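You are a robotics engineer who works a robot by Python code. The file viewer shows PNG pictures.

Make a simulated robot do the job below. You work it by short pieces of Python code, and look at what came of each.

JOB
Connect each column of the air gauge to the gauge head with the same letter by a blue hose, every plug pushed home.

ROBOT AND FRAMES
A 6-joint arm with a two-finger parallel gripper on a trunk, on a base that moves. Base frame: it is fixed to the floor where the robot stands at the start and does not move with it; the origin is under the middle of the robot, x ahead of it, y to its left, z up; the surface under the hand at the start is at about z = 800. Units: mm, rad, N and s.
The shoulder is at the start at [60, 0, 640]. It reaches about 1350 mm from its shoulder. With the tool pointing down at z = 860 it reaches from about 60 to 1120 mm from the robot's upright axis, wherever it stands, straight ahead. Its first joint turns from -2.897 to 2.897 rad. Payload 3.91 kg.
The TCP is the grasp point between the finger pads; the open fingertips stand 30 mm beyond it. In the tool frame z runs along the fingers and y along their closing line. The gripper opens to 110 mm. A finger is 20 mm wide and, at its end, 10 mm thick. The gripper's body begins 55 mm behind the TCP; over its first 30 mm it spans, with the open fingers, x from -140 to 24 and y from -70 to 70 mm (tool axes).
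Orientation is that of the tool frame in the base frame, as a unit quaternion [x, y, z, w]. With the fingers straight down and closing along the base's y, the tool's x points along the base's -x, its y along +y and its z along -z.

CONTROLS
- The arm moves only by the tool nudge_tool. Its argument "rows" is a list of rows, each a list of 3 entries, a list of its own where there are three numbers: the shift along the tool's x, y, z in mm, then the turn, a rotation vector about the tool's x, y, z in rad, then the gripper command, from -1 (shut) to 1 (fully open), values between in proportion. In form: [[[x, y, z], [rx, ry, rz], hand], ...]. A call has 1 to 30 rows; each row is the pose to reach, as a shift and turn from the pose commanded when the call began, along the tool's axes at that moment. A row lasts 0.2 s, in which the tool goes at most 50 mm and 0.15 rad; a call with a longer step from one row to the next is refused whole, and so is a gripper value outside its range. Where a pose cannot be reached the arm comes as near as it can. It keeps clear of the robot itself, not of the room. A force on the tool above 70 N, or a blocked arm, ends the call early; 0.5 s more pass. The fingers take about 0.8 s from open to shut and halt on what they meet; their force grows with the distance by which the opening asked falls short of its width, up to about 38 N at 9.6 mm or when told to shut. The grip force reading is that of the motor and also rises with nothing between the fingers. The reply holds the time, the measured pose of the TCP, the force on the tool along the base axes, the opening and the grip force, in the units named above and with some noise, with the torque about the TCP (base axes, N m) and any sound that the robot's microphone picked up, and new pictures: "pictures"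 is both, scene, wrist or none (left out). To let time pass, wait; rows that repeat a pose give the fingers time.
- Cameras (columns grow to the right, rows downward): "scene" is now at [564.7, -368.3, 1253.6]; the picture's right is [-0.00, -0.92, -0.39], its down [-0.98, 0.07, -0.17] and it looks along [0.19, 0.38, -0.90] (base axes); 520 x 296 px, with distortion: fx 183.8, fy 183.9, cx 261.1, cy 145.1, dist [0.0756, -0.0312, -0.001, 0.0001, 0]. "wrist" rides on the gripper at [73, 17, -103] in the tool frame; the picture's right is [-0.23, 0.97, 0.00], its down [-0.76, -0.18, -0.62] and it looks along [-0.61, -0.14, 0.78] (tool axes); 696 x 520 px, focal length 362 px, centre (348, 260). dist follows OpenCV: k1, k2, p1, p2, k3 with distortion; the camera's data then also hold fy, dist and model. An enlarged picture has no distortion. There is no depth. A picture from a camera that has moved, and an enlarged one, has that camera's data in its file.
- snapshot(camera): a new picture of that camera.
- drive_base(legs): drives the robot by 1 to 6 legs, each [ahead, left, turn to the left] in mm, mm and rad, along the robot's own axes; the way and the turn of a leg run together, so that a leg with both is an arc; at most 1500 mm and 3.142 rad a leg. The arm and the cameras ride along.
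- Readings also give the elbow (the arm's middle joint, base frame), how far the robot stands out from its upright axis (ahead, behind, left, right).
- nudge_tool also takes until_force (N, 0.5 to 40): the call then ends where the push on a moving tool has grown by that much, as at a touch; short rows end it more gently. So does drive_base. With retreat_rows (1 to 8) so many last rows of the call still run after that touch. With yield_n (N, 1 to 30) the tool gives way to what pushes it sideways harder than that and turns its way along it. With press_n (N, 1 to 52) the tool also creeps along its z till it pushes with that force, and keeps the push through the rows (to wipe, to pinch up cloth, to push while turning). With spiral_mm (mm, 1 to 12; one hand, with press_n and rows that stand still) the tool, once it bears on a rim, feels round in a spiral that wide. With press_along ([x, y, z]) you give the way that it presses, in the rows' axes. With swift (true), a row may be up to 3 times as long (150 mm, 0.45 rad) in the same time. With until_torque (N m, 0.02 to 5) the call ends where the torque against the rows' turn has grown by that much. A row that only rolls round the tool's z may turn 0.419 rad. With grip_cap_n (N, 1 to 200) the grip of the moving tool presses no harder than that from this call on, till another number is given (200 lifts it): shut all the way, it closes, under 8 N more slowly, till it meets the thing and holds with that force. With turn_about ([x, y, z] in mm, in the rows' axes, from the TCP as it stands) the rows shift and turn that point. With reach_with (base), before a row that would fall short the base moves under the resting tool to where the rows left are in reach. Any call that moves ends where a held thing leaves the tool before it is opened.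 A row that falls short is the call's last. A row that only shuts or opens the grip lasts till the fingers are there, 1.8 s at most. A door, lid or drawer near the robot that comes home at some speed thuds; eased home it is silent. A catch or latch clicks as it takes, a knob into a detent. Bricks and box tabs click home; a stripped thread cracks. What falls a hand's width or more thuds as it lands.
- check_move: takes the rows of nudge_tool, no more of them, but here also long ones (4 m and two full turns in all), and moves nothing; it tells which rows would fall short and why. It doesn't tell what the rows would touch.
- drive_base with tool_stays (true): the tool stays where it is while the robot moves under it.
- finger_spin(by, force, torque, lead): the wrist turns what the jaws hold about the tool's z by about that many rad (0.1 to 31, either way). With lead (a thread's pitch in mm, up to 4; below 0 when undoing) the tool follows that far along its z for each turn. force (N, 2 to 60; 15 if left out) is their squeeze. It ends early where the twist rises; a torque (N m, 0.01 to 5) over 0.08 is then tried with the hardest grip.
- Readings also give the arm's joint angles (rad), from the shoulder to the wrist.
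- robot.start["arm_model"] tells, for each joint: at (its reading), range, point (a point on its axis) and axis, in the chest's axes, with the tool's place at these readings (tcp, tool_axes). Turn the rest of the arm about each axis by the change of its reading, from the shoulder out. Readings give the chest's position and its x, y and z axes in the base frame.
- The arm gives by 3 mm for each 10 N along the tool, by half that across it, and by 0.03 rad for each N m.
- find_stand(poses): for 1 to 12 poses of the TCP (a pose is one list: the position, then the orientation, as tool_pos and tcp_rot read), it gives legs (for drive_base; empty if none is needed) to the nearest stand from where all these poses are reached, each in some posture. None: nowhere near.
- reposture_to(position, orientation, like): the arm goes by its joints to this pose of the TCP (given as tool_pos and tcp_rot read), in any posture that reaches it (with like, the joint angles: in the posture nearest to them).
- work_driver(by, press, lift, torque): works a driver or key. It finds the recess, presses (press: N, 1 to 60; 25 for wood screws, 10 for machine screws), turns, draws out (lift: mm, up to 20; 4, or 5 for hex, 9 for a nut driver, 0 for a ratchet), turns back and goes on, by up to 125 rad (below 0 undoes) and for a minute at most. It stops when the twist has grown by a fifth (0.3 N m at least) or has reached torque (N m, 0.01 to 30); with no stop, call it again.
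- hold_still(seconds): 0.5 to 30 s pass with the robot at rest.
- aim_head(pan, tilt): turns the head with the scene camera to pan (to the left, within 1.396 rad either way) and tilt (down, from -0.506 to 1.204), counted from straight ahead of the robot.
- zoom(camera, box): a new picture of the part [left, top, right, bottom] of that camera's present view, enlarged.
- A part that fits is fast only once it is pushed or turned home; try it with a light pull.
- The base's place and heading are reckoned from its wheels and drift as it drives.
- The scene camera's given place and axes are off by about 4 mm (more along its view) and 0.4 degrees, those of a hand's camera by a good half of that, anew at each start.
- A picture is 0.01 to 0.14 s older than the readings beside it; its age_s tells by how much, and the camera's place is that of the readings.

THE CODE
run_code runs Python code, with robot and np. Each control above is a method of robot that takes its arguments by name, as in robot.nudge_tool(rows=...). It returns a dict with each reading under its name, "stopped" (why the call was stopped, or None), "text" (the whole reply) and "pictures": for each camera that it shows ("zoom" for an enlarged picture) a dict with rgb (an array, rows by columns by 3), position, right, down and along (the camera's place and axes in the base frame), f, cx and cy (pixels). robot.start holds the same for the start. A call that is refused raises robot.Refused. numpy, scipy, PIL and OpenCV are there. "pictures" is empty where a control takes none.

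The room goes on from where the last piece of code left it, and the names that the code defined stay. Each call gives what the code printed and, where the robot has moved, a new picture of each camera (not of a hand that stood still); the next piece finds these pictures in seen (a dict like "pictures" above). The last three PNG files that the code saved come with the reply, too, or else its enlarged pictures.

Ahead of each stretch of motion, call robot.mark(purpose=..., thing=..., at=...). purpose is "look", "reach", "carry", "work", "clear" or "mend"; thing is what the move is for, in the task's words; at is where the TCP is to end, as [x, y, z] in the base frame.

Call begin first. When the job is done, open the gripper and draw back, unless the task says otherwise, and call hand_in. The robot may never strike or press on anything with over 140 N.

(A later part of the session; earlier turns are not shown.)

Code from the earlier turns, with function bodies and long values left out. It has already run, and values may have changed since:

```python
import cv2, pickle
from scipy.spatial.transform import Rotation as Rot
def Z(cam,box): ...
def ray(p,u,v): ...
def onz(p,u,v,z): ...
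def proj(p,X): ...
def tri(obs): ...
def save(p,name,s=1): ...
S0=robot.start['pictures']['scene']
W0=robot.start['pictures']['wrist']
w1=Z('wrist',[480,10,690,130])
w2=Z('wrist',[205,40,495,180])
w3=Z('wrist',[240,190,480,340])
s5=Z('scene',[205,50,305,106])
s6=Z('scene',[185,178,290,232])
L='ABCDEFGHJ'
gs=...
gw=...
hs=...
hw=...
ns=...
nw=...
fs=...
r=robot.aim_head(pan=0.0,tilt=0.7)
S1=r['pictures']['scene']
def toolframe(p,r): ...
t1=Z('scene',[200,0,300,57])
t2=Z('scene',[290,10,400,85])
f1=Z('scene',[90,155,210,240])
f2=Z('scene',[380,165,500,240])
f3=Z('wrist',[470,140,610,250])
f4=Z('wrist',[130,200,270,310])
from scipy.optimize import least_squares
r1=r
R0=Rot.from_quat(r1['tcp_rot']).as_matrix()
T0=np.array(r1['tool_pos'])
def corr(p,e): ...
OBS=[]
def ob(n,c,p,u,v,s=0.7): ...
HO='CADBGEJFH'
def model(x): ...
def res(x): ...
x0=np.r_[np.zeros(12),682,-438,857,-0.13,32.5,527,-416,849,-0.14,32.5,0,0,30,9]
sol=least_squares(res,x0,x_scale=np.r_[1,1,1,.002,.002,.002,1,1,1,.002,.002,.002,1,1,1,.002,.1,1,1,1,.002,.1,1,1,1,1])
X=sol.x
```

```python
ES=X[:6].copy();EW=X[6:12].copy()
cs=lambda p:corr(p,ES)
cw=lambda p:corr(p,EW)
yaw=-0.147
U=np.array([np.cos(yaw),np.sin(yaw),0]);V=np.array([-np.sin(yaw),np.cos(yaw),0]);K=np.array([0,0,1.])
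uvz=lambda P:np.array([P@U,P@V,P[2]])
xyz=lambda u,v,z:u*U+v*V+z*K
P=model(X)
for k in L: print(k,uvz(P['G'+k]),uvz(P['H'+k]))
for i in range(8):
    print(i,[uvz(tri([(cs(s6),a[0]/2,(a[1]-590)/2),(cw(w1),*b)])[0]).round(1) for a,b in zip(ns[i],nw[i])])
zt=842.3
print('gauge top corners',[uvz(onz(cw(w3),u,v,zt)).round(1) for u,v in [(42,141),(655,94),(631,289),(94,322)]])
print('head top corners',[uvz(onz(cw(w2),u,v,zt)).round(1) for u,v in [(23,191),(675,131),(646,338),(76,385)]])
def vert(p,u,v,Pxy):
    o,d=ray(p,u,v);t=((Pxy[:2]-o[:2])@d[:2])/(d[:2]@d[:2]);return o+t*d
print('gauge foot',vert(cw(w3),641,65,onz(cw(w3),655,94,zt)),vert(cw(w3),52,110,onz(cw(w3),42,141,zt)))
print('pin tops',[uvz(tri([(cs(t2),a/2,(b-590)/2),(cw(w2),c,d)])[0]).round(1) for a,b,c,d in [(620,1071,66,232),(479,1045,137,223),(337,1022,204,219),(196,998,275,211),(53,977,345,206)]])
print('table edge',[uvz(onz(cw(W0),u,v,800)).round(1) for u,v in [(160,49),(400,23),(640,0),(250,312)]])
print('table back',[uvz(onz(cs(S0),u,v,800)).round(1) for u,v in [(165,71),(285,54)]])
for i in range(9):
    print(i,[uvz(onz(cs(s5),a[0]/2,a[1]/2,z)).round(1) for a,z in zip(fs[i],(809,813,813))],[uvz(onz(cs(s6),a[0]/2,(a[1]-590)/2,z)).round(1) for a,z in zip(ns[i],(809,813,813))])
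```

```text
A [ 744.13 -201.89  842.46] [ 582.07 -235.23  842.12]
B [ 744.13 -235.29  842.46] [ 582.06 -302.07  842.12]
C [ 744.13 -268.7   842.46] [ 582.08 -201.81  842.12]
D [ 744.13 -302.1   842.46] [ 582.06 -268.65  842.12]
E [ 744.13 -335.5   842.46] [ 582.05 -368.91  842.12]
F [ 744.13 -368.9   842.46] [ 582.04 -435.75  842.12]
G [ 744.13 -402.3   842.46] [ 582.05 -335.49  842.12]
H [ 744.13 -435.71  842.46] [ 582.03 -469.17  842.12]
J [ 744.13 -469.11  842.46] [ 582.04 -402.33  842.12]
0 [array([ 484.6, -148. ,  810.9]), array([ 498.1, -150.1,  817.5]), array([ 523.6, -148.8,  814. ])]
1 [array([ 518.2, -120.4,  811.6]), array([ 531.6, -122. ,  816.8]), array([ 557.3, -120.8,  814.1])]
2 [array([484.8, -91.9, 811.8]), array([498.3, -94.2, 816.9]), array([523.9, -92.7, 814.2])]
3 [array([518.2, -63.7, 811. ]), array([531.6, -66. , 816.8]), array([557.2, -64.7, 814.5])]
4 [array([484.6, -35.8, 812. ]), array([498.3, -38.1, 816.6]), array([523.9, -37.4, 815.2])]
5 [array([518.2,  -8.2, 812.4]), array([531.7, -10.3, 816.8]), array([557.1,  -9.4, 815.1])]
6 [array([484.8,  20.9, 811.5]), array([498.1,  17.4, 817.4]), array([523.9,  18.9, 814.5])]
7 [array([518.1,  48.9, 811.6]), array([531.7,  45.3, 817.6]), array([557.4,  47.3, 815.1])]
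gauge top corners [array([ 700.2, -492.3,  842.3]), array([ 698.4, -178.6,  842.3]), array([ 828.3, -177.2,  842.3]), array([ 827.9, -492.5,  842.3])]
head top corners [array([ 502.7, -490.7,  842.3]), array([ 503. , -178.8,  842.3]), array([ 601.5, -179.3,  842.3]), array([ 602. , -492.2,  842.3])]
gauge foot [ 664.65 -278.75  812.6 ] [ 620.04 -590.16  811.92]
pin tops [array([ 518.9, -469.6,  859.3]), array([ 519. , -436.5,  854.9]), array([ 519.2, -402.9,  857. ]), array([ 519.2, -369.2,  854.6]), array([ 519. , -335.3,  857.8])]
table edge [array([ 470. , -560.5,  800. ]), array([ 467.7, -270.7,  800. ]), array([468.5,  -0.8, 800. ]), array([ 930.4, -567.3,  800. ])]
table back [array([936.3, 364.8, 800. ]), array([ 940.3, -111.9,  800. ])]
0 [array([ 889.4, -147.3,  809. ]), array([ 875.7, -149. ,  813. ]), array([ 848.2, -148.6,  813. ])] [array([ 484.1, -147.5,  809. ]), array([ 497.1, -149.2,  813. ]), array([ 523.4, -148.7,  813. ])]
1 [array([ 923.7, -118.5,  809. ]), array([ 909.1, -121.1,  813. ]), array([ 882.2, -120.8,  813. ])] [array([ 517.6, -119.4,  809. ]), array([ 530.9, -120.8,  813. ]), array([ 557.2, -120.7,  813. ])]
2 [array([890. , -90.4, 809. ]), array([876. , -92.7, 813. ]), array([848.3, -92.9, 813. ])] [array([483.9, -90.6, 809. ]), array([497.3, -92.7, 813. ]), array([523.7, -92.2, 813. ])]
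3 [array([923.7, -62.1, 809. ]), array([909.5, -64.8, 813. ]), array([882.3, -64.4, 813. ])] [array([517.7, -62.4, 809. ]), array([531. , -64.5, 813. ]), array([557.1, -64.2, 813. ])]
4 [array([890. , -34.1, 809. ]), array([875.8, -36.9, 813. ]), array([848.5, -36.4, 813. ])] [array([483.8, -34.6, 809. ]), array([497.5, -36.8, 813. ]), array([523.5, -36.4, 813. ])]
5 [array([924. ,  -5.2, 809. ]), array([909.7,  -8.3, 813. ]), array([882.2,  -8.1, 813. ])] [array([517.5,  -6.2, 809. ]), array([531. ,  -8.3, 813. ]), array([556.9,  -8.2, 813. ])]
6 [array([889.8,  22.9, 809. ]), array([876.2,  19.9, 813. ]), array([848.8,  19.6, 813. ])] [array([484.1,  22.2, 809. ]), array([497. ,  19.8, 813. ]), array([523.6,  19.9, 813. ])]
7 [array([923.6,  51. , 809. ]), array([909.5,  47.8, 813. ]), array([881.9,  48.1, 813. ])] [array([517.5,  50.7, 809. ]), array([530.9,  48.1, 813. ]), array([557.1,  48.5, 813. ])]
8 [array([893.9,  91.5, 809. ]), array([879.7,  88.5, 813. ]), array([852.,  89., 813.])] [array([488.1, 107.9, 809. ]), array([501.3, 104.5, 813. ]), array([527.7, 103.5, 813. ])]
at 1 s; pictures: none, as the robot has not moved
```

```python
AM=robot.start['arm_model'];CH=np.array(robot.start['chest position']);CA=np.array(robot.start['chest axes']).T
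def fk(q,pts=False):
    Rm=np.eye(3);t=np.zeros(3);PP=[]
    for i in range(7):
        p=np.array(AM['point'][i]);a=np.array(AM['axis'][i]);PP.append(CH+CA@(Rm@p+t))
        if np.linalg.norm(a)<.5: continue
        Ri=Rot.from_rotvec(a/np.linalg.norm(a)*(q[i]-AM['at'][i])).as_matrix()
        t=t+Rm@(p-Ri@p);Rm=Rm@Ri
    out=(CH+CA@(Rm@np.array(AM['tcp'])+t),CA@Rm@np.array(AM['tool_axes']).T)
    return out+(PP,) if pts else out
def ik(p,R,q0):
    idx=[0,1,3,4,5,6]
    def f(x):
        q=np.array(q0,float);q[idx]=x;a,b=fk(q)
        return np.r_[a-p,200*Rot.from_matrix(b@R.T).as_rotvec()]
    s=least_squares(f,np.array(q0)[idx]);q=np.array(q0,float);q[idx]=s.x;return q,s.cost
def pickR(d,al,side=1):
    # d: plug tip direction (horizontal); side=1: wrist-camera side down
    d=np.array(d,float);d/=np.linalg.norm(d);a=np.radians(al)
    z=np.sin(a)*d-np.cos(a)*K;x=side*(-np.cos(a)*d-np.sin(a)*K);return np.array([x,np.cross(z,x),z]).T
def insR(az,ga,side=1):
    # az: horizontal direction in which the fingers point, angle from U; side=1: head down
    h=np.cos(np.radians(az))*U+np.sin(np.radians(az))*V;g=np.radians(ga)
    z=np.sin(g)*h-np.cos(g)*K;x=side*(np.cos(g)*h+np.sin(g)*K);return np.array([x,np.cross(z,x),z]).T
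CMD=[np.array([437.5,-401.5,1201.8]),R0.copy()]
def row(p,R,g,base=None):
    p0,Rb=base or CMD
    return [(Rb.T@(p-p0)).round(2).tolist(),Rot.from_matrix(Rb.T@R).as_rotvec().round(4).tolist(),float(g)]
GP=np.array([6,0,26.])
Rmid1=Rot.from_rotvec([0,0,-1.5]).as_matrix()@R0
Rmid2=Rot.from_rotvec([0,0,-3.0]).as_matrix()@R0
hi=np.array([550,-250,1100.])
q0=np.array(AM['at'])
print(ik(hi,Rmid1,q0)[0]);qf=ik(hi,Rmid2,ik(hi,Rmid1,q0)[0])[0];print(qf)
def test(name,g,R,flip=True):
    p=g-R@GP
    q,c=ik(p,R,qf if flip else q0)
    rows=([row(hi,Rmid1,1),row(hi,Rmid2,1)] if flip else [])+[row(p+[0,0,100],R,1),row(p,R,-0.5)]
    try: t=robot.check_move(rows=rows)['text']
    except Exception as e: t=repr(e)
    print(name,q.round(2),round(c,2),'|',t)
test('near1 case2',xyz(516,-148.5,811),pickR(-U,45))
test('near5 case2',xyz(516,-36,811),pickR(-U,45))
test('near1 case1',xyz(516,-148.5,811),pickR(-U,28,-1),False)
test('far3',xyz(858,-92,811),pickR(U,45),False)
test('gaugeJ',xyz(744,-469,860),insR(0,45))
test('gaugeA',xyz(744,-202,860),insR(0,45))
test('gaugeA -45',xyz(744,-202,860),insR(-45,45))
test('headH',xyz(582,-469,860),insR(0,45))
test('headC',xyz(582,-202,860),insR(0,45))
test('gap pick',xyz(650,-220,811),pickR(V,45),False)
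```

```text
[ 0.47 -0.07  0.    1.59  0.    1.62  1.03]
[ 0.47 -0.07  0.    1.59  0.    1.61  2.53]
near1 case2 [ 0.4   0.16  0.    1.94 -0.18  1.8   2.92] 0.0 | would fall short: row 3, 4 (row 3: joint 5 at its end (1 is at the shoulder); short by 44.0 mm and 1.571 rad; no clear posture reaches the last pose from here; it does with the base 100.0 mm ahead and 0.0 to the left; it does with the tool turned by [0.105, -0.209, -0.122] rad about the base axes; with reach_with the robot looks for a place from which the rows are in reach)
near5 case2 [ 0.22  0.13  0.    1.98 -0.05  1.81  3.08] 0.0 | would fall short: row 3, 4 (row 3: joint 5 at its end (1 is at the shoulder); short by 44.0 mm and 1.222 rad; no clear posture reaches the last pose from here; it does with the base 141.0 mm ahead and 141.0 to the left; it does with the tool turned by [0.209, -0.401, -0.262] rad about the base axes; with reach_with the robot looks for a place from which the rows are in reach)
near1 case1 [ 0.42  0.07  0.    1.99 -0.12  1.56 -0.24] 0.0 | every row is in reach
far3 [ 0.3   0.18  0.    1.92  0.4   0.28 -0.5 ] 0.0 | every row is in reach
gaugeJ [0.89 0.24 0.   1.76 0.84 0.7  1.85] 0.0 | would fall short: row 3, 4 (row 3: joint 6 at its end (1 is at the shoulder); short by 51.0 mm and 0.838 rad; another posture of the arm reaches the last pose; with reach_with the robot looks for a place from which the rows are in reach)
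gaugeA [0.53 0.01 0.   2.04 0.69 0.43 2.22] 0.0 | would fall short: row 3, 4 (row 3: joint 6 at its end (1 is at the shoulder); short by 15.0 mm and 0.471 rad; another posture of the arm reaches the last pose; with reach_with the robot looks for a place from which the rows are in reach)
gaugeA -45 [ 0.31  0.04  0.    2.02 -0.85  0.58  4.37] 0.0 | every row is in reach
headH [1.08 0.07 0.   1.98 0.92 0.8  1.64] 0.0 | would fall short: row 3, 4 (row 3: joint 6 at its end (1 is at the shoulder); short by 56.0 mm and 0.995 rad; another posture of the arm reaches the last pose; with reach_with the robot looks for a place from which the rows are in reach)
headC [ 0.68 -0.24  0.    2.28  0.8   0.53  2.02] 0.0 | would fall short: row 3, 4 (row 3: joint 6 at its end (1 is at the shoulder); short by 13.0 mm and 0.576 rad; another posture of the arm reaches the last pose; with reach_with the robot looks for a place from which the rows are in reach)
gap pick [ 0.73  0.27  0.    1.8   0.63  1.58 -2.32] 0.0 | every row is in reach
at 1 s; pictures: scene, wrist
```

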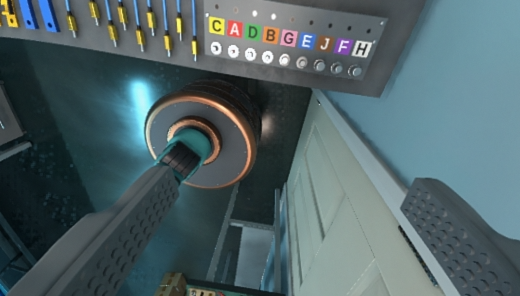

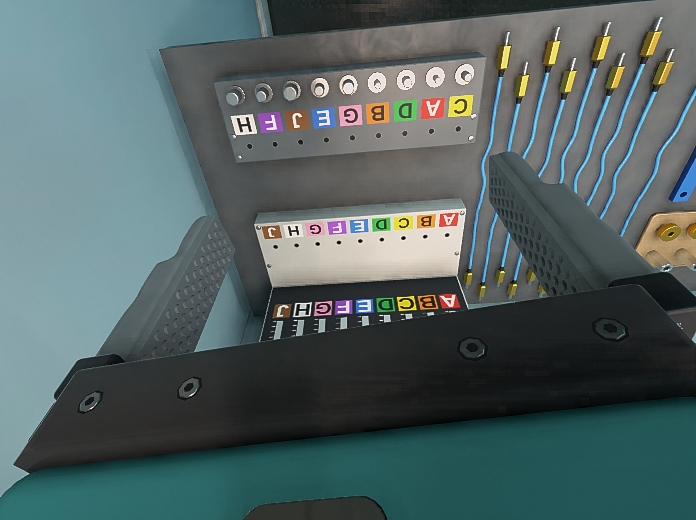

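```python
def cont(rows):
    prev=np.zeros(3)
    for rw in rows:
        v=np.array(rw[1]);n=np.linalg.norm(v)
        if n>1e-6:
            alt=v*(1-2*np.pi/n)
            if np.linalg.norm(alt-prev)<np.linalg.norm(v-prev): v=alt
        rw[1]=v.round(4).tolist();prev=v
    return rows
def slerp(Ra,Rb,t): return Ra@Rot.from_rotvec(t*Rot.from_matrix(Ra.T@Rb).as_rotvec()).as_matrix()
def steps(wps,n):
    out=[];pa,Ra=CMD
    for pb,Rb in wps:
        for k in range(1,n+1): out.append(row(pa+(pb-pa)*k/n,slerp(Ra,Rb,k/n),-0.5))
        pa,Ra=pb,Rb
    return cont(out)
def test(name,g,R,flip=True):
    p=g-R@GP
    q,c=ik(p,R,qf if flip else q0)
    rows=steps(([(hi,Rmid1),(hi,Rmid2)] if flip else [])+[(p+[0,0,100],R),(p,R)],7)
    try: t=robot.check_move(rows=rows)['text']
    except Exception as e: t=repr(e)
    print(name,q.round(2),round(c,2),'|',t)
test('near1 case2',xyz(516,-148.5,811),pickR(-U,45))
test('near1 case2 40',xyz(516,-148.5,811),pickR(-U,40))
test('near2 case2',xyz(549,-120.5,811),pickR(-U,45))
test('near5 case2',xyz(516,-36,811),pickR(-U,45))
test('gaugeJ',xyz(744,-469,860),insR(0,45))
test('gaugeA',xyz(744,-202,860),insR(0,45))
test('gaugeE -45',xyz(744,-335,860),insR(-45,45))
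test('headH',xyz(582,-469,860),insR(0,45))
test('headC',xyz(582,-202,860),insR(0,45))
```

```text
near1 case2 [ 0.4   0.16  0.    1.94 -0.18  1.8   2.92] 0.0 | would fall short: row 19, 20, 21, 22, 23, 24, 25, 26, 27, 28 (row 19: the arm would meet the robot's body; short by 28.0 mm and 0.157 rad; no clear posture reaches the last pose from here; it does with the base 100.0 mm ahead and 0.0 to the left; it does with the tool turned by [0.105, -0.209, -0.122] rad about the base axes; with reach_with the robot looks for a place from which the rows are in reach)
near1 case2 40 [ 0.4   0.13  0.    1.96 -0.17  1.73  2.92] 0.0 | would fall short: row 19, 20, 21, 22, 23, 24, 25, 26, 27 (row 19: the arm would meet the robot's body; short by 11.0 mm and 0.052 rad; another posture of the arm reaches the last pose; with reach_with the robot looks for a place from which the rows are in reach)
near2 case2 [ 0.34  0.2   0.    1.89 -0.14  1.82  2.97] 0.0 | would fall short: row 18, 19, 20, 21, 22, 23, 24, 25, 26, 27, 28 (row 18: the arm would meet the robot's body; short by 9.0 mm and 0.052 rad; no clear posture reaches the last pose from here; it does with the base 71.0 mm ahead and 71.0 to the left; it does with the tool turned by [0.105, -0.209, -0.122] rad about the base axes; with reach_with the robot looks for a place from which the rows are in reach)
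near5 case2 [ 0.22  0.13  0.    1.98 -0.05  1.81  3.08] 0.0 | would fall short: row 18, 19, 20, 21, 22, 23, 24, 25, 26, 27, 28 (row 18: the arm would meet the robot's body; short by 22.0 mm and 0.105 rad; no clear posture reaches the last pose from here; it does with the base 141.0 mm ahead and 141.0 to the left; it does with the tool turned by [0.209, -0.401, -0.262] rad about the base axes; with reach_with the robot looks for a place from which the rows are in reach)
gaugeJ [0.89 0.24 0.   1.76 0.84 0.7  1.85] 0.0 | every row is in reach
gaugeA [0.53 0.01 0.   2.04 0.69 0.43 2.22] 0.0 | every row is in reach
gaugeE -45 [ 0.53  0.09  0.    1.95 -0.69  0.45  4.08] 0.0 | would fall short: row 18, 19, 20, 21, 22, 23, 24, 25, 26, 27, 28 (row 18: joint 6 at its end (1 is at the shoulder); short by 8.0 mm and 0.07 rad; another posture of the arm reaches the last pose; with reach_with the robot looks for a place from which the rows are in reach)
headH [1.08 0.07 0.   1.98 0.92 0.8  1.64] 0.0 | every row is in reach
headC [ 0.68 -0.24  0.    2.28  0.8   0.53  2.02] 0.0 | every row is in reach
at 1 s; pictures: scene, wrist
```

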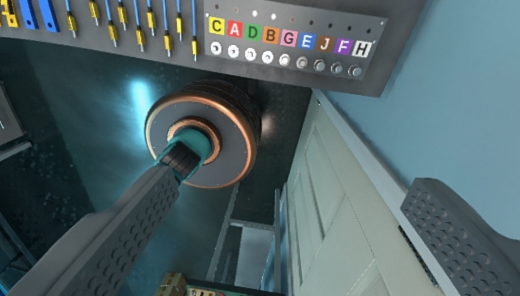

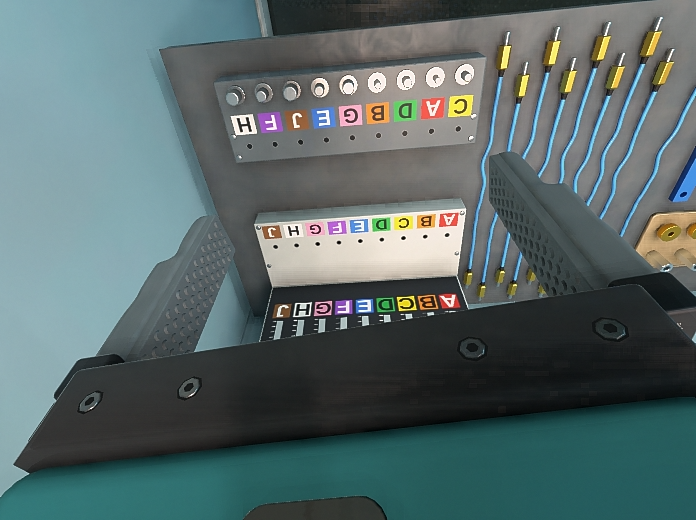

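```python
def onplane_tool(p,u,v,ax,val):
    o,d=ray(p,u,v);o=R0.T@(o-T0);d=R0.T@d;return (o+d*(val-o[ax])/d[ax]).round(1)
for xv in (24,):
    print([onplane_tool(cw(W0),u,v,0,xv) for u,v in [(55,397),(15,467),(637,286),(90,402),(189,388),(472,348),(610,329),(30,473),(695,397),(0,490)]])
print('finger profile',[onplane_tool(cw(f3),u,v,0,10) for u,v in [(109,76),(155,64),(232,57),(365,200),(465,204),(630,373),(695,418)]])
f5=Z('wrist',[0,330,200,480]);save(f5,'a.png')
f6=Z('wrist',[496,220,696,370]);save(f6,'b.png')
print('panel edge',[uvz(vert(cs(S0),u,v,xyz(828,-178,0))).round(0) for u,v in [(302,82),(270,0)]])
print('panel edge line',[proj(cs(S0),xyz(828,-178,z)).round(0) for z in (842,900,1000,1100,1150)])
# hose 1 length
pts=[(498,77),(493,135),(491,150)]
hz=onz
z1=robot.start['pictures']['scene']
print([uvz(onz(cs(S1),u,v,805)).round(0) for u,v in [(381,96),(425,0),(0,37)]])
print('floor/wall',[uvz(onz(cs(S1),u,v,0)).round(0) for u,v in [(312,88),(287,185),(275,290)]])
```

```text
[array([ 24., -52., -63.]), array([ 24. , -50.3, -75.6]), array([ 24. ,  53.1, -57.9]), array([ 24. , -42.9, -65.2]), array([ 24. , -23.1, -65.2]), array([ 24. ,  25.3, -65.2]), array([ 24. ,  45.2, -65.2]), array([ 24. , -46.4, -76.8]), array([ 24. ,  48.7, -76.7]), array([ 24. , -50.2, -78.9])]
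finger profile [array([10. , 54.9, 26.2]), array([10. , 58.5, 26.6]), array([10. , 63.6, 25. ]), array([10. , 63.6,  1.2]), array([10. , 68.4, -1.6]), array([ 10. ,  68. , -21.5]), array([ 10. ,  68.8, -26.2])]
panel edge [array([ 829., -181.,  846.]), array([ 829., -181., 1062.])]
panel edge line [array([301.,  83.]), array([296.,  70.]), array([282.,  36.]), array([255., -29.]), array([231., -87.])]
[array([ 473., -560.,  805.]), array([ 640., -557.,  805.]), array([468., 311., 805.])]
floor/wall [array([ 312., -577.,    0.]), array([-522., -593.,    0.]), array([-2328.,  -806.,     0.])]
at 1 s; pictures: a.png, b.png
```

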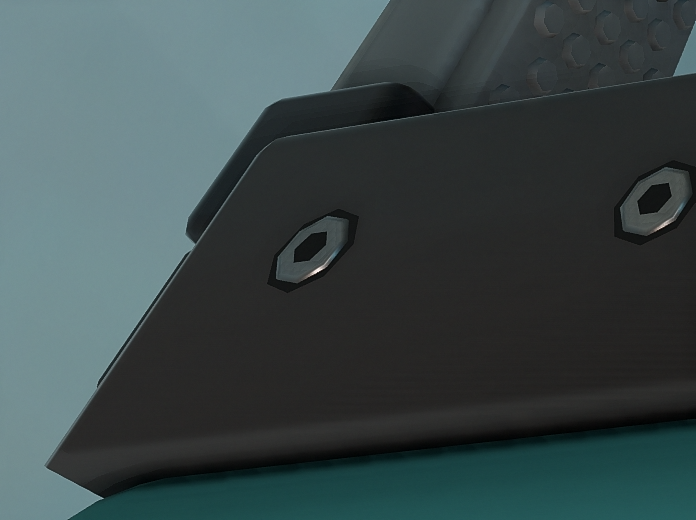

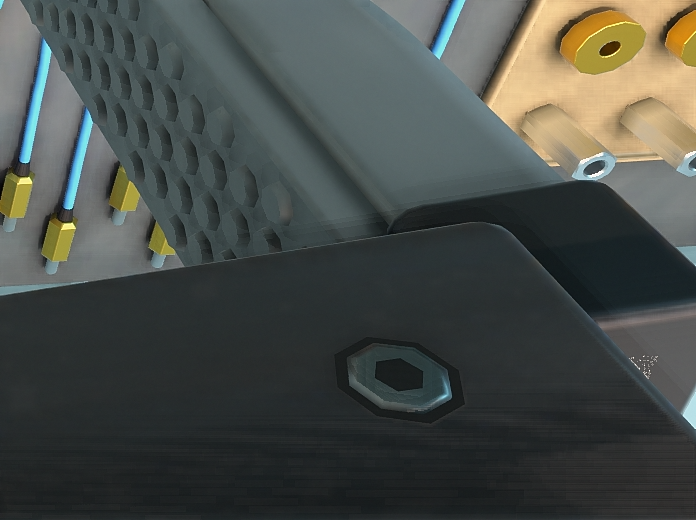

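```python
def ikb(p,R,bu,bv,seed):
    sh=xyz(bu,bv,0)-np.array([CH[0],CH[1],0]) # shift of the shoulder axis
    pp=p-sh;w=pp-205*R[:,2]
    q=np.array([-np.arctan2(w[1],w[0]-60),0.2,0,1.8,0,0,0])
    best=None
    for s in seed:
        q[4:]=s
        qq,c=ik(pp,R,q)
        if c<1e-3:
            if qq[5]>0: qq[4]+=np.pi;qq[5]*=-1;qq[6]+=np.pi
            qq[4]=(qq[4]+np.pi)%(2*np.pi)-np.pi;qq[6]=(qq[6]+np.pi)%(2*np.pi)-np.pi
            return qq
    return q*np.nan
SE=[(-2.3,-.7,-1),(-2.3,-1,1.5),(2,-.7,1)]
poses={'far1':(xyz(856,-148,811),pickR(U,45)),'far9':(xyz(860,89,811),pickR(U,45)),'gJ':(xyz(744,-469,860),insR(-25,46)),'gA':(xyz(744,-202,860),insR(-25,46)),
'gapJ':(xyz(650,-229,811),pickR(V,42)),'gapA':(xyz(650,38,811),pickR(V,42)),'hH':(xyz(582,-469,860),insR(0,48)),'hC':(xyz(582,-202,860),insR(0,48))}
for bu,bv in [(60,8),(60,200),(150,200),(150,300),(200,200),(200,300),(200,400)]:
    print(bu,bv)
    for n,(g,R) in poses.items(): print('   ',n,ikb(g-R@GP,R,bu,bv,SE)[[0,1,3,4,5,6]])
print([uvz(onz(cs(S0),128,208,z)).round(0) for z in (0,400,700,800)])
print([uvz(onz(cs(S1),32,143,z)).round(0) for z in (0,400,700,800)])
```

```text
60 8
    far1 [ 0.39  0.2   1.9  -2.58 -0.32  2.43]
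    far9 [ 0.02  0.18  1.92  2.81 -0.27 -2.73]
    gJ [ 0.8   0.19  1.84 -2.69 -0.36 -0.58]
    gA [ 0.4  -0.    2.06  2.71 -0.31  0.54]
    gapJ [ 0.73  0.27  1.79 -2.55 -1.55  0.83]
    gapA [ 0.35  0.11  2.   -2.39 -1.31  1.07]
    hH [ 1.09  0.07  1.99 -2.14 -0.79 -1.58]
    hC [ 0.69 -0.24  2.3  -2.22 -0.5  -1.24]
60 200
    far1 [ 0.65  0.3   1.75 -2.36 -0.5   2.05]
    far9 [ 0.32  0.19  1.91 -2.71 -0.29  2.6 ]
    gJ [ 0.99  0.4   1.54 -2.54 -0.53 -0.83]
    gA [ 0.7   0.12  1.92 -2.86 -0.31 -0.35]
    gapJ [ 0.92  0.46  1.5  -2.64 -1.72  0.73]
    gapA [ 0.63  0.21  1.87 -2.51 -1.49  0.89]
    hH [ 1.24  0.33  1.65 -2.2  -0.95 -1.59]
    hC [ 1.01 -0.03  2.1  -2.13 -0.73 -1.53]
150 200
    far1 [ 0.71  0.18  1.91 -2.26 -0.51  1.9 ]
    far9 [ 0.35  0.05  2.08 -2.6  -0.27  2.47]
    gJ [ 1.08  0.31  1.67 -2.41 -0.54 -1.01]
    gA [ 0.79  0.    2.06 -2.66 -0.32 -0.6 ]
    gapJ [ 1.    0.36  1.65 -2.68 -1.71  0.64]
    gapA [ 0.7   0.09  2.02 -2.54 -1.5   0.82]
    hH [ 1.35  0.27  1.74 -2.19 -1.02 -1.68]
    hC [ 1.15 -0.12  2.19 -2.13 -0.83 -1.63]
150 300
    far1 [ 0.83  0.27  1.79 -2.25 -0.61  1.83]
    far9 [ 0.51  0.09  2.03 -2.36 -0.37  2.13]
    gJ [ 1.15  0.44  1.47 -2.43 -0.64 -1.02]
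    gA [ 0.92  0.11  1.94 -2.49 -0.4  -0.86]
    gapJ [ 1.08  0.49  1.46 -2.72 -1.81  0.61]
    gapA [ 0.84  0.18  1.91 -2.6  -1.58  0.74]
    hH [ 1.39  0.42  1.52 -2.23 -1.09 -1.65]
    hC [ 1.24  0.03  2.04 -2.14 -0.9  -1.68]
200 200
    far1 [ 0.76  0.12  2.   -2.21 -0.53  1.83]
    far9 [ 0.37 -0.03  2.17 -2.54 -0.28  2.41]
    gJ [ 1.14  0.26  1.74 -2.36 -0.57 -1.11]
    gA [ 0.85 -0.06  2.13 -2.55 -0.35 -0.75]
    gapJ [ 1.06  0.31  1.73 -2.71 -1.71  0.59]
    gapA [ 0.75  0.02  2.1  -2.56 -1.51  0.78]
    hH [ 1.42  0.24  1.77 -2.19 -1.06 -1.73]
    hC [ 1.24 -0.16  2.23 -2.14 -0.9  -1.68]
200 300
    far1 [ 0.88  0.22  1.87 -2.21 -0.63  1.75]
    far9 [ 0.55  0.02  2.11 -2.31 -0.38  2.06]
    gJ [ 1.21  0.4   1.54 -2.38 -0.65 -1.11]
    gA [ 0.98  0.05  2.   -2.41 -0.43 -0.97]
    gapJ [ 1.13  0.44  1.53 -2.75 -1.8   0.55]
    gapA [ 0.89  0.12  1.98 -2.62 -1.59  0.69]
    hH [ 1.45  0.4   1.55 -2.23 -1.13 -1.69]
    hC [ 1.33 -0.01  2.08 -2.15 -0.96 -1.73]
200 400
    far1 [ 0.98  0.32  1.72 -2.24 -0.73  1.72]
    far9 [ 0.7   0.09  2.03 -2.23 -0.49  1.88]
    gJ [ 1.26  0.55  1.3  -2.42 -0.76 -1.08]
    gA [ 1.08  0.17  1.85 -2.36 -0.51 -1.08]
    gapJ [ 1.19  0.58  1.29 -2.78 -1.9   0.53]
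    gapA [ 1.    0.23  1.84 -2.68 -1.66  0.62]
    hH [ 1.48  0.56  1.29 -2.26 -1.21 -1.63]
    hC [ 1.39  0.14  1.9  -2.17 -1.02 -1.74]
[array([  84., 1609.,    0.]), array([ 253., 1006.,  400.]), array([379., 554., 700.]), array([421., 403., 800.])]
[array([-513., 1592.,    0.]), array([-169.,  977.,  400.]), array([ 88., 515., 700.]), array([174., 361., 800.])]
at 1 s; pictures: none, as the robot has not moved
```

```python
robot.mark(purpose='look',thing='the floor beside the table',at=[437.5,-401.5,1201.8])
r=robot.aim_head(pan=0.7,tilt=0.15)
print(r['text']);r2=r
S2=r['pictures']['scene'];save(S2,'a.png',2);print(toolframe(S2,r))
```

```text
t: 2.9
tool_pos: [437.7, -401.7, 1201.5]
tcp_rot: [0.0, 1.0, 0.0, -0.001]
wrist_force: [-0.1, -1.1, 0.5]
wrist_torque: [-0.03, 0.01, -0.01]
grip_width: 109.8
grasp_force: 0.0
joint angles: [0.817, -0.031, 0.0, 1.363, 0.002, 1.81, -0.817]
elbow: [76.3, -18.3, 1234.5]
robot x, y, heading: [0.2, -2.3, 0.0]
stands out: [560.0, 305.0, 305.0, 472.0]
chest position: [61.2, -1.0, 639.0]
chest axes: [[1.0, 0.0, -0.0022], [0.0, 1.0, 0.0013], [0.0022, -0.0013, 1.0]]
head pan, tilt: [0.702, 0.15]
(array([-96.68,  60.6 , -58.29]), array([-0.  , -0.76,  0.65]), array([ 0.99, -0.1 , -0.11]), array([0.15, 0.64, 0.75]))
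at 3 s; pictures: scene, wrist, a.png
```

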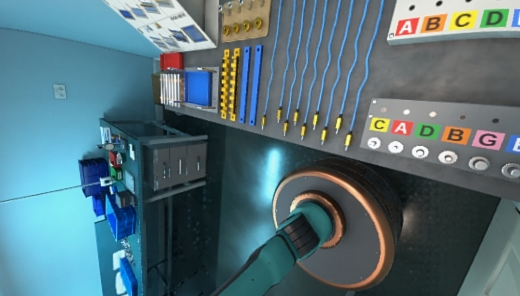

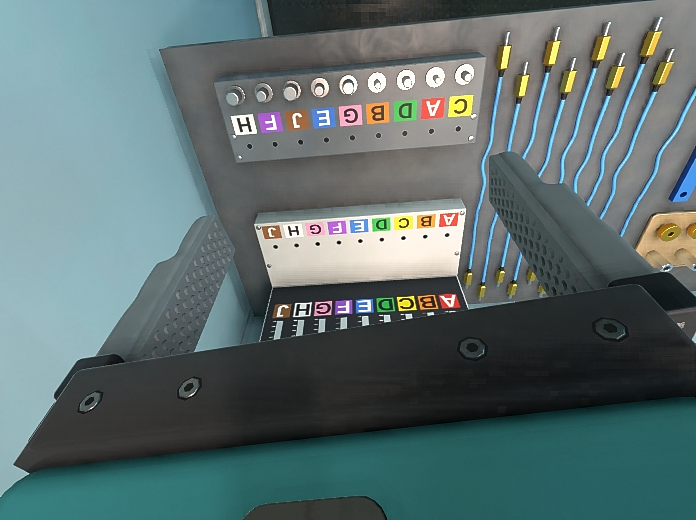

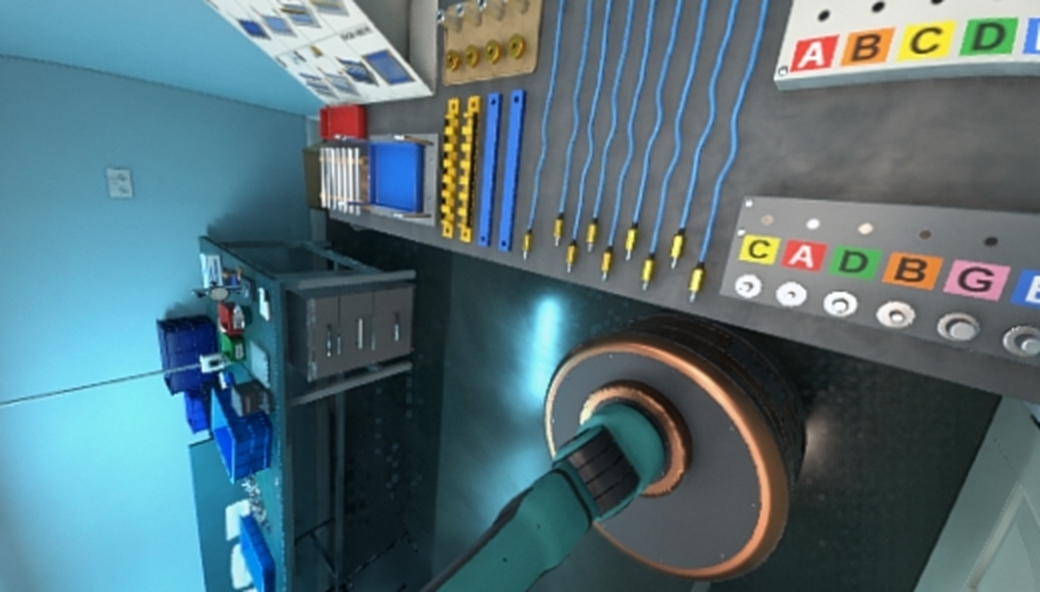

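```python
robot.mark(purpose='look',thing='the fingertips',at=[437.5,-401.5,1201.8])
r=robot.aim_head(pan=0.0,tilt=0.47);print(r['stands out'],r['head pan, tilt'],r['text'][-60:])
th=-0.147
A=np.array([[np.sin(th)/th,-(1-np.cos(th))/th],[(1-np.cos(th))/th,np.sin(th)/th]])
al=np.linalg.solve(A,xyz(100,215,0)[:2]-[0.2,-2.3])
robot.mark(purpose='reach',thing='the first blue hose',at=xyz(537,-186,1201).round().tolist())
r=robot.drive_base(legs=[[float(al[0]),float(al[1]),th]]);print(r['text']);r3=r
S3=r['pictures']['scene'];print(toolframe(S3,r))
W3=robot.snapshot(camera='wrist')['pictures']['wrist'];print(toolframe(W3,r))
```

```text
[550.0, 305.0, 305.0, 472.0] [0.0, 0.471] .0013], [0.0022, -0.0013, 1.0]]
head pan, tilt: [0.0, 0.471]
t: 6.6
tool_pos: [504.6, -257.1, 1200.1]
tcp_rot: [0.073, 0.997, 0.001, -0.001]
wrist_force: [1.0, -1.1, 0.6]
wrist_torque: [-0.02, 0.03, 0.01]
grip_width: 109.8
grasp_force: 0.0
joint angles: [0.817, -0.031, 0.0, 1.361, 0.002, 1.812, -0.817]
elbow: [206.3, 172.8, 1232.4]
robot x, y, heading: [131.3, 203.0, -0.145]
stands out: [550.0, 305.0, 305.0, 471.0]
chest position: [190.3, 193.6, 639.4]
chest axes: [[0.9893, -0.1458, -0.0022], [0.1458, 0.9893, 0.0013], [0.002, -0.0016, 1.0]]
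head pan, tilt: [0.0, 0.471]
(array([-65.71,  -0.55, -39.24]), array([ 0., -1.,  0.]), array([ 0.89,  0.  , -0.45]), array([0.45, 0.  , 0.89]))
(array([  74.05,   16.21, -105.91]), array([-0.23,  0.97,  0.  ]), array([-0.76, -0.18, -0.62]), array([-0.61, -0.14,  0.78]))
at 7 s; pictures: scene, wrist
```

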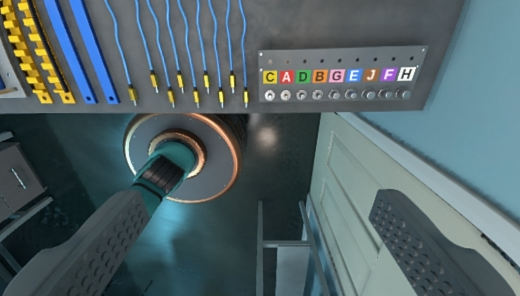

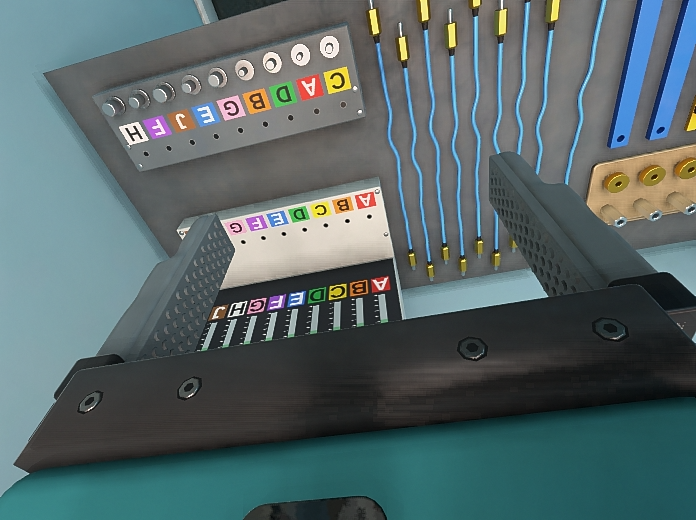

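```python
from scipy import ndimage as ndi
SZ={'scene':(520,296),'wrist':(696,520)}
def snap(cam): return robot.snapshot(camera=cam)['pictures'][cam]
cc=lambda cam,p: corr(p,ES if cam=='scene' else EW)
def projN(p,Xs):
    q=np.asarray(Xs,float)-p['position'];z=q@p['along'];x=(q@p['right'])/z;y=(q@p['down'])/z
    if 'dist' in p:
        k1,k2,p1,p2,k3=p['dist']; r2=x*x+y*y; k=1+k1*r2+k2*r2*r2+k3*r2**3
        x,y=x*k+2*p1*x*y+p2*(r2+2*x*x), y*k+p1*(r2+2*y*y)+2*p2*x*y
    return np.stack([p['cx']+p['f']*x,p['cy']+p.get('fy',p['f'])*y],-1)
def zoomat(cam,full,Xp,k=6):
    w,h=SZ[cam];c=proj(cc(cam,full),Xp)
    if (np.array(Xp)-full['position'])@full['along']<=0 or not(3<c[0]<w-3 and 3<c[1]<h-3): return None
    bw,bh=w/k,h/k;x=np.clip(c[0]-bw/2,0,w-bw);y=np.clip(c[1]-bh/2,0,h-bh)
    return Z(cam,[x,y,x+bw,y+bh])
def rect(p,C,half=12,res=0.15,hv=None):
    hv=hv or half
    a=np.arange(-half,half+1e-6,res);b=np.arange(-hv,hv+1e-6,res)
    Xs=C-a[:,None,None]*U-b[None,:,None]*V
    uv=projN(p,Xs).astype(np.float32)
    return cv2.remap(p['rgb'],uv[...,0],uv[...,1],cv2.INTER_LINEAR),Xs
def findsock(p,C,half=11):
    im,Xs=rect(p,C,half);g=cv2.GaussianBlur(im.astype(np.float32).mean(2),(0,0),1.0)
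    gy,gx=np.gradient(g);best=None
    for rad in np.arange(3.0,4.6,0.15):
        n=int(rad/0.15)+4;yy,xx=np.mgrid[-n:n+1,-n:n+1];rr=np.hypot(xx,yy)+1e-6
        w=np.exp(-(rr-rad/0.15)**2/2);w/=w.sum()
        s=np.abs(cv2.filter2D(gx,-1,(w*xx/rr).astype(np.float32))+cv2.filter2D(gy,-1,(w*yy/rr).astype(np.float32)))
        s[:n]=0;s[-n:]=0;s[:,:n]=0;s[:,-n:]=0
        i,j=np.unravel_index(s.argmax(),s.shape)
        if best is None or s[i,j]>best[0]: best=(s[i,j],i,j,rad)
    s,i,j,rad=best
    im=im.copy();cv2.circle(im,(int(j),int(i)),int(round(rad/0.15)),(255,0,0),1)
    return Xs[i,j],s,rad,im
SOCK=dict(model(X));SOCK={k:v for k,v in SOCK.items() if k[0] in 'GH'}
OBS2=[]
def meas(names,cams=('scene','wrist'),half=11,add=True,name='a.png',k=6):
    ims=[];out=[]
    for cam in cams:
        full=snap(cam)
        for n in names:
            z=zoomat(cam,full,SOCK[n],k)
            if z is None: continue
            Xp,s,rad,im=findsock(cc(cam,z),SOCK[n],half)
            u,v=proj(cc(cam,z),Xp)
            cv2.putText(im,cam[0]+n,(2,14),0,.5,(255,255,0),1);ims.append(im)
            print(cam[0],n,uvz(Xp-SOCK[n])[:2].round(1),round(float(s),1),round(rad,2),end=' | ')
            out.append((n,cam[0],{k:x for k,x in z.items() if k!='rgb'},u,v,0.8))
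    print()
    if ims:
        while len(ims)%7: ims.append(ims[0]*0)
        save(np.vstack([np.hstack(ims[i:i+7]) for i in range(0,len(ims),7)]),name)
    return out
o3=meas(['H'+k for k in HO]+['G'+k for k in 'ABCDEFG'])
```

```text
s HC [1.4 3.3] 16.3 4.05 | s HA [1.6 3.2] 13.4 3.45 | s HD [1.6 3.2] 20.9 3.45 | s HB [1.7 3.3] 23.8 3.45 | s HG [1.7 3.3] 25.0 3.45 | s HE [1.8 3.3] 24.6 3.45 | s HJ [2.  3.5] 23.9 3.45 | s HF [2.  3.3] 24.4 3.45 | s HH [2.2 3.4] 24.2 3.45 | w HC [-1.1  3.2] 20.9 3.45 | w HA [-1.2  3.3] 24.1 3.45 | w HD [-1.   3.5] 26.7 3.45 | w HB [-1.   3.5] 30.9 3.45 | w HG [-0.9  3.6] 31.1 3.45 | w HE [-0.9  3.6] 30.0 3.45 | w HJ [-0.7  3.8] 29.6 3.45 | w HF [-0.7  3.8] 29.3 3.45 | w HH [-0.5  4. ] 29.2 3.45 | w GA [-2.1  3.8] 33.7 3.45 | w GB [-1.9  3.8] 33.3 3.45 | w GC [-1.8  3.9] 30.0 3.45 | w GD [-1.8  4.1] 29.7 3.45 | w GE [-1.6  4.3] 30.9 3.45 | w GF [-1.6  4.3] 32.0 3.45 | w GG [-1.6  4.4] 30.7 3.45 |
at 7 s; pictures: a.png
```

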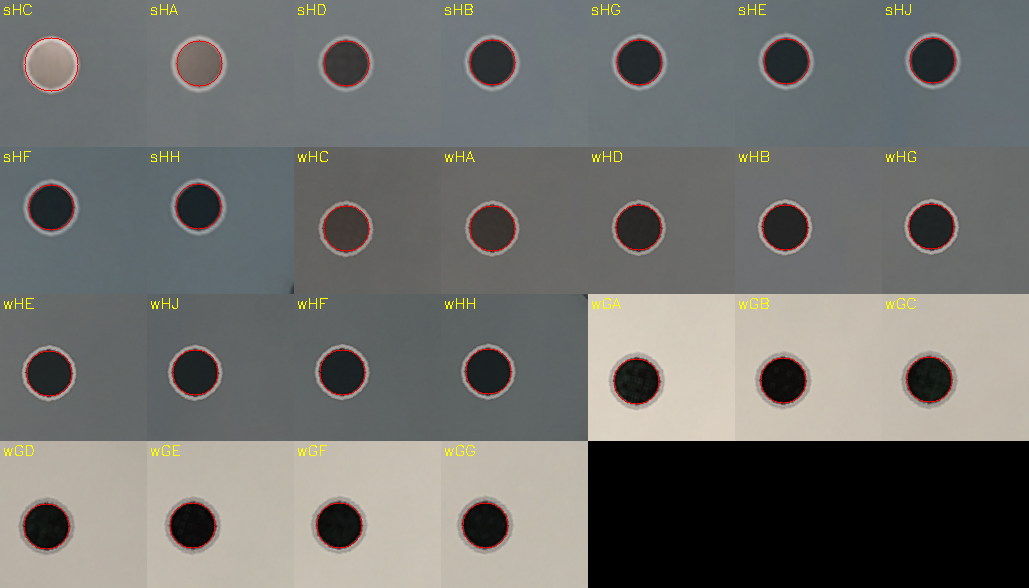

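```python
OBS2+=o3
def socks(x):
    # x: gu,gv,hu,hv,z,yaw,pitch
    P={};d=np.array([np.sin(x[5]),-np.cos(x[5]),0])
    for i,k in enumerate(L): P['G'+k]=np.array([x[0],x[1],x[4]])+(i-4)*x[6]*d
    for i,k in enumerate(HO): P['H'+k]=np.array([x[2],x[3],x[4]])+(i-4)*x[6]*d
    return P
def res2(x,w0=1.0):
    P=socks(x[12:19]);out=[]
    Ro=Rot.from_rotvec([x[25],x[26],x[21]]).as_matrix();c0=np.array([600,-430,842.])
    c=x[22:25];
    Po={k:Ro@(v-c0)+c0+[x[19],x[20],x[28]] for k,v in P.items()}
    for n,sy in (('L',1),('R',-1)):
        for m,sx in (('p',1),('m',-1)): Po['f'+n+m]=T0+R0@(c+[sx*x[27],sy*55,0])
    for obs,PP,w in ((OBS,Po,w0),(OBS2,P,1)):
        for n,cm,p,u,v,s in obs:
            out+=list(w*(proj(corr(p,x[:6] if cm=='s' else x[6:12]),PP[n])-[u,v])/s)
    out+=list(x[:3]/[3,3,5])+list(x[3:6]/0.006)+list(x[6:9]/[2,2,3])+list(x[9:12]/0.0035)+list((x[22:25]-[0,0,28])/2.5)+[x[25]/.001,x[26]/.001,x[28]/1]
    return np.array(out)
x0=np.r_[ES,EW,687,-441,526.6,-417,842,-0.147,33.4,0,0,0,0,0,28,0,0,9.4,0]
xs=np.r_[1,1,1,.002,.002,.002,1,1,1,.002,.002,.002,1,1,1,1,1,.002,.1,1,1,.002,1,1,1,.002,.002,1,1]
sol=least_squares(res2,x0,x_scale=xs);X2=sol.x
print(np.round(X2,4).tolist());print(np.sqrt(np.mean(sol.fun**2)))
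print(np.sqrt(np.diag(np.linalg.inv(sol.jac.T@sol.jac))).round(3).tolist())
print(sol.fun.round(1))
```

```text
[-0.4749, -0.1013, -1.9777, 0.0018, -0.0102, 0.0041, 1.835, -3.9236, 3.5476, 0.005, 0.0022, -0.0001, 689.4645, -434.961, 527.6672, -411.9491, 835.3547, -0.1437, 33.6944, -1.4348, -1.671, -0.0036, -0.3254, 3.2287, 29.0194, 0.0006, -0.0003, 9.4315, 3.4678]
0.8343923523638265
[1.254, 0.834, 0.445, 0.002, 0.001, 0.0, 1.089, 0.73, 0.902, 0.001, 0.001, 0.001, 1.222, 1.511, 0.922, 1.461, 2.247, 0.001, 0.147, 0.338, 0.636, 0.001, 0.86, 1.207, 0.568, 0.001, 0.001, 0.124, 0.305]
[-0.4 -0.   0.4 -0.2  0.1 -0.9  0.6 -0.8 -0.2 -0.3  0.3 -0.1 -0.2 -0.3  0.2 -1.3 -0.8 -0.3  0.1 -0.2  0.4 -0.9  0.6 -0.6 -0.9 -0.1 -0.1 -0.3 -0.4 -0.7  0.3
 -1.1 -0.9 -0.3 -0.3 -0.3  0.2  0.2 -0.2 -1.5 -0.9  0.3 -0.4 -0.4  0.5  0.6 -0.7 -1.8 -0.4  0.2 -0.8 -0.6 -0.5 -0.2  0.1 -1.2  0.5  0.2 -1.  -0.4  0.9  0.9
 -1.2 -1.8  0.4  0.3 -1.4 -0.2  0.1  0.3 -0.5 -1.8 -0.2  0.8 -0.4  0.  -0.4 -0.7 -0.2 -1.  -0.1 -1.3  0.  -1.  -0.  -1.1  0.4 -1.2  0.7 -1.7  1.8 -2.1  0.6
 -0.3  0.3 -0.5  0.5  0.8  0.3  0.1  0.2  0.1 -0.4  0.3 -0.7 -0.5  0.1 -0.1  2.8  2.4  1.2  2.3  0.4  1.6  0.2  1.5 -0.3  0.7 -0.8  0.6 -0.6  0.5 -1.2 -0.3
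 -1.4 -0.4 -0.3  1.1 -0.1  1.3 -0.2  0.7  0.6  0.8  0.2  0.2  0.9  0.4  0.3 -0.1  0.7  0.1 -0.1 -0.3 -0.6  0.6  0.1  0.2  0.  -0.1  0.   0.3 -0.3  0.1  0.3
  0.4  0.1  0.7 -0.2 -0.  -0.4  0.3 -1.7  0.7  0.9 -2.   1.2  1.4  0.6 -0.  -0.1  1.3  0.4  0.6 -0.3  3.5]
at 7 s; pictures: none, as the robot has not moved
```

```python
g1=Z('scene',[85,170,185,226]);g2=Z('scene',[340,170,440,226])
save(np.vstack([g1['rgb'],g2['rgb']]),'a.png',2)
for i in range(3):
    s=robot.snapshot(camera='wrist');print(s.keys() if i==0 else '',s['pictures']['wrist']['position'].tolist(),s['pictures']['wrist']['along'].tolist(),s.get('tool_pos'))
print(s['text'])
```

```text
dict_keys(['stopped', 'text', 'taken', 'pictures']) [433.9, -230.5, 1306.2] [0.5776, -0.2281, -0.7838] None
 [433.9, -230.5, 1306.2] [0.5776, -0.2281, -0.7838] None
 [433.9, -230.5, 1306.2] [0.5776, -0.2281, -0.7838] None
taken
at 7 s; pictures: a.png
```

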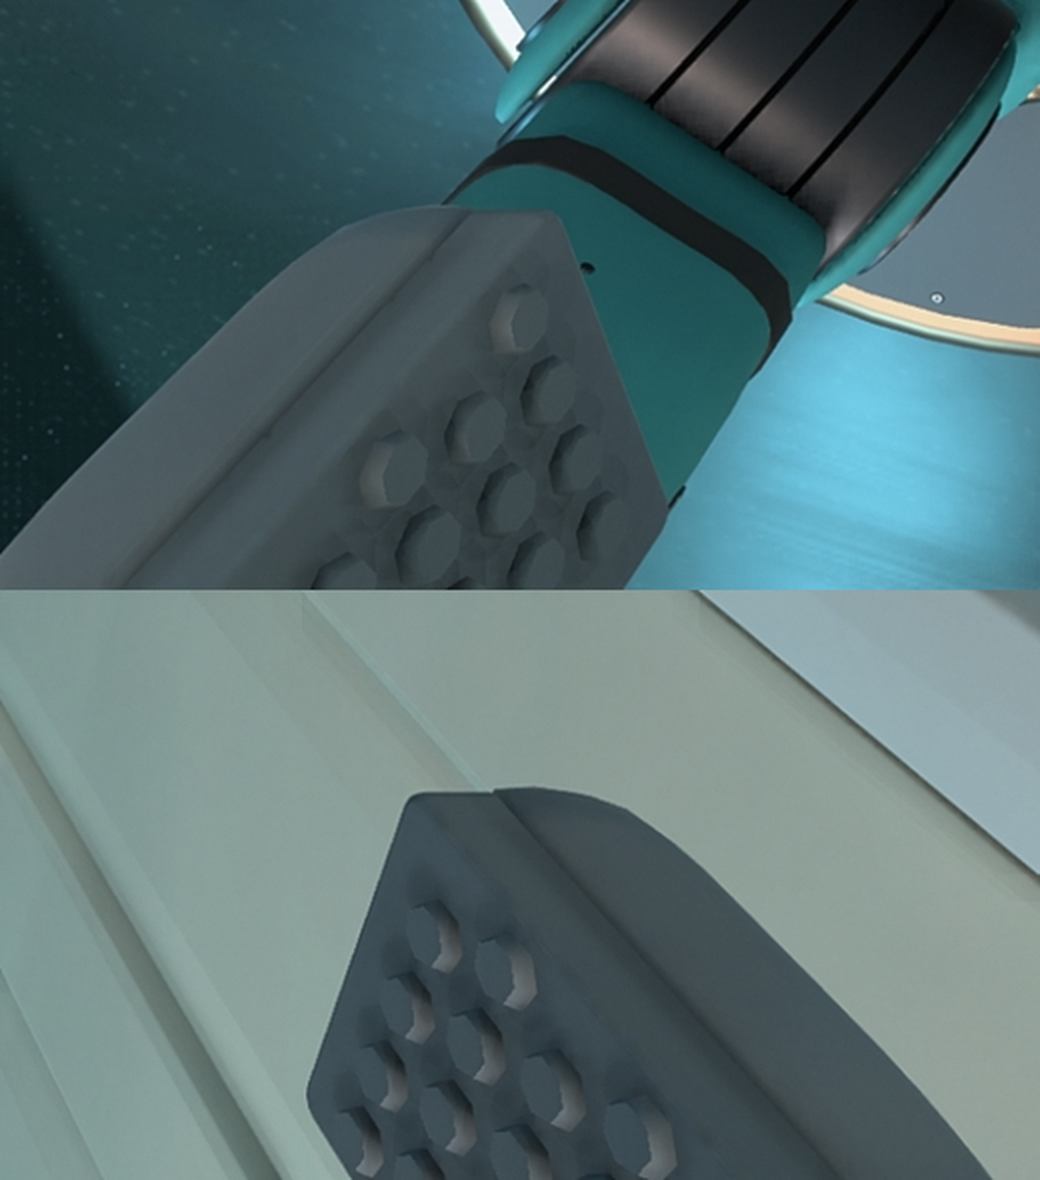

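```python
def camM(p):
    M=np.array([p['right'],p['down'],p['along']],float).T;a,_,b=np.linalg.svd(M);return a@b
Rstart=np.diag([-1.,1,-1])
# given camera axes in the tool frame
MW=np.mean([Rot.from_quat(rr['tcp_rot']).as_matrix().T@camM(pp) for rr,pp in ((robot.start,W0),(r1,f3),(r3,W3))],0);a,_,b=np.linalg.svd(MW);MW=a@b
Rt3=camM(W3)@MW.T;MS=Rt3.T@camM(S3)
print(MW.round(4).tolist(),MS.round(4).tolist())
def mkcam(p,T,R,pc,M):
    q={k:p[k] for k in ('f','cx','cy','fy','dist','rgb') if k in p};q['position']=T+R@pc;q['right'],q['down'],q['along']=(R@M).T;return q
VIEWS=[dict(T=np.array(r3['tool_pos']),R=Rt3,obs=o3)]
V0=dict(T=T0,R=camM(W0)@MW.T)
FOB=[('s',g1,(555-.5)/2,(213-.5)/2,-1,1),('s',g1,666.5/2,519.5/2,1,1),('s',g2,412.5/2,204.5/2,-1,-1),('s',g2,306.5/2,507.5/2,1,-1),
     ('w',f3,109,76,1,1),('w',f3,107,285,-1,1),('w',f4,428,71,1,-1),('w',f4,515,238,-1,-1)]
ex=lambda v:Rot.from_rotvec(v).as_matrix()
def res3(x,parts=False):
    ps,Ms,pw,Mw=x[0:3],MS@ex(x[3:6]),x[6:9],MW@ex(x[9:12]);P=socks(x[12:19]);out=[];per=[]
    for c,p,u,v,sx,sy in FOB:
        out+=list((proj(mkcam(p,np.zeros(3),np.eye(3),*((ps,Ms) if c=='s' else (pw,Mw))),[sx*x[19],sy*x[20],29.7])-[u,v])/3)
    per.append(np.sqrt(np.mean(np.square(out))))
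    # first stand
    e=x[21:27];T=V0['T']+e[:3];R=ex(e[3:])@V0['R'];out+=list(e[:3]/[8,8,2])+list(e[3:]/[.002,.002,.01]);o=[]
    for n,c,p,u,v,s in OBS:
        if n[0]=='f': continue
        if c=='w': cam=mkcam(p,T,R,pw,Mw)
        else:
            j=0 if p['position'][0]>540 else 1
            cam=mkcam(p,T,R,V0['R'].T@(p['position']-V0['T'])+x[27+3*j:30+3*j],V0['R'].T@camM(p)@ex(x[3:6]))
        o+=list((proj(cam,P[n])-[u,v])/s)
    out+=o+list(x[27:33]/3.5);per.append(np.sqrt(np.mean(np.square(o))))
    for i,vw in enumerate(VIEWS):
        e=x[33+6*i:39+6*i];T=vw['T']+e[:3];R=ex(e[3:])@vw['R'];out+=list(e[:3]/2)+list(e[3:]/.002);o=[]
        for n,c,p,u,v,s in vw['obs']:
            o+=list((proj(mkcam(p,T,R,*((ps,Ms) if c=='s' else (pw,Mw))),P[n])-[u,v])/s)
        out+=o;per.append(np.sqrt(np.mean(np.square(o))))
    out+=list((ps-[-66.5,0,-37.5])/4)+list(x[3:6]/.007)+list((pw-[73,17,-103])/2.5)+list(x[9:12]/.004)+[(x[19]-9.5)/.3,(x[20]-55.2)/.3]
    return per if parts else np.array(out)
XB=np.r_[-66.5,0,-37.5,0,0,0,73,17,-103,0,0,0,X2[12:19],9.5,55.2,np.zeros(12)]
def bundle():
    global XB,CAM,SOCK,U,V,yaw
    x0=np.r_[XB,np.zeros(33+6*len(VIEWS)-len(XB))]
    xs=np.r_[[1,1,1,.002,.002,.002]*2,1,1,1,1,1,.002,.1,.3,.3,1,1,1,.002,.002,.002,[1]*6,[1,1,1,.002,.002,.002]*len(VIEWS)]
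    sol=least_squares(res3,x0,x_scale=xs);XB=sol.x
    sd=np.sqrt(np.diag(np.linalg.inv(sol.jac.T@sol.jac)))
    CAM={'scene':(XB[0:3],MS@ex(XB[3:6])),'wrist':(XB[6:9],MW@ex(XB[9:12]))};SOCK=socks(XB[12:19])
    yaw=XB[17];U=np.array([np.cos(yaw),np.sin(yaw),0]);V=np.array([-np.sin(yaw),np.cos(yaw),0])
    print('x',XB[:33].round(4).tolist());print('sd',sd[:21].round(3).tolist());print('rms',np.round(res3(XB,True),2))
    for i in range(len(VIEWS)): print('view',i,XB[33+6*i:36+6*i].round(1),(1000*XB[36+6*i:39+6*i]).round(1))
    print('GA',uvz(SOCK['GA']),'GJ',uvz(SOCK['GJ']),'HC',uvz(SOCK['HC']))
bundle()
```

```text
[[-0.2276, -0.761, -0.6075], [0.9737, -0.1784, -0.1414], [-0.0008, -0.6237, 0.7817]] [[-0.0002, 0.892, 0.4521], [-1.0, -0.0011, 0.0018], [0.0021, -0.4521, 0.892]]
x [-67.0746, -1.875, -38.7839, 0.0018, -0.0044, 0.0057, 73.7961, 16.1743, -100.024, 0.0022, -0.0017, 0.001, 690.0401, -439.1911, 528.3072, -415.5229, 837.1848, -0.1455, 33.6926, 9.4626, 55.2425, 1.2542, 2.2146, -0.8847, 0.0001, 0.0006, 0.0023, -1.2403, -2.7155, -1.0443, -2.1352, -1.9232, -1.1993]
sd [0.412, 0.241, 0.394, 0.002, 0.001, 0.002, 0.456, 0.31, 0.71, 0.002, 0.002, 0.001, 2.556, 2.471, 2.084, 2.3, 3.226, 0.003, 0.239, 0.113, 0.27]
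rms [0.35 0.17 0.24]
view 0 [-0.1 -0.1  0.9] [ 0.1 -0.7 -0.1]
GA [ 746.44 -199.71  837.18] GJ [ 746.44 -469.25  837.18] HC [ 582.98 -199.74  837.18]
at 7 s; pictures: none, as the robot has not moved
```

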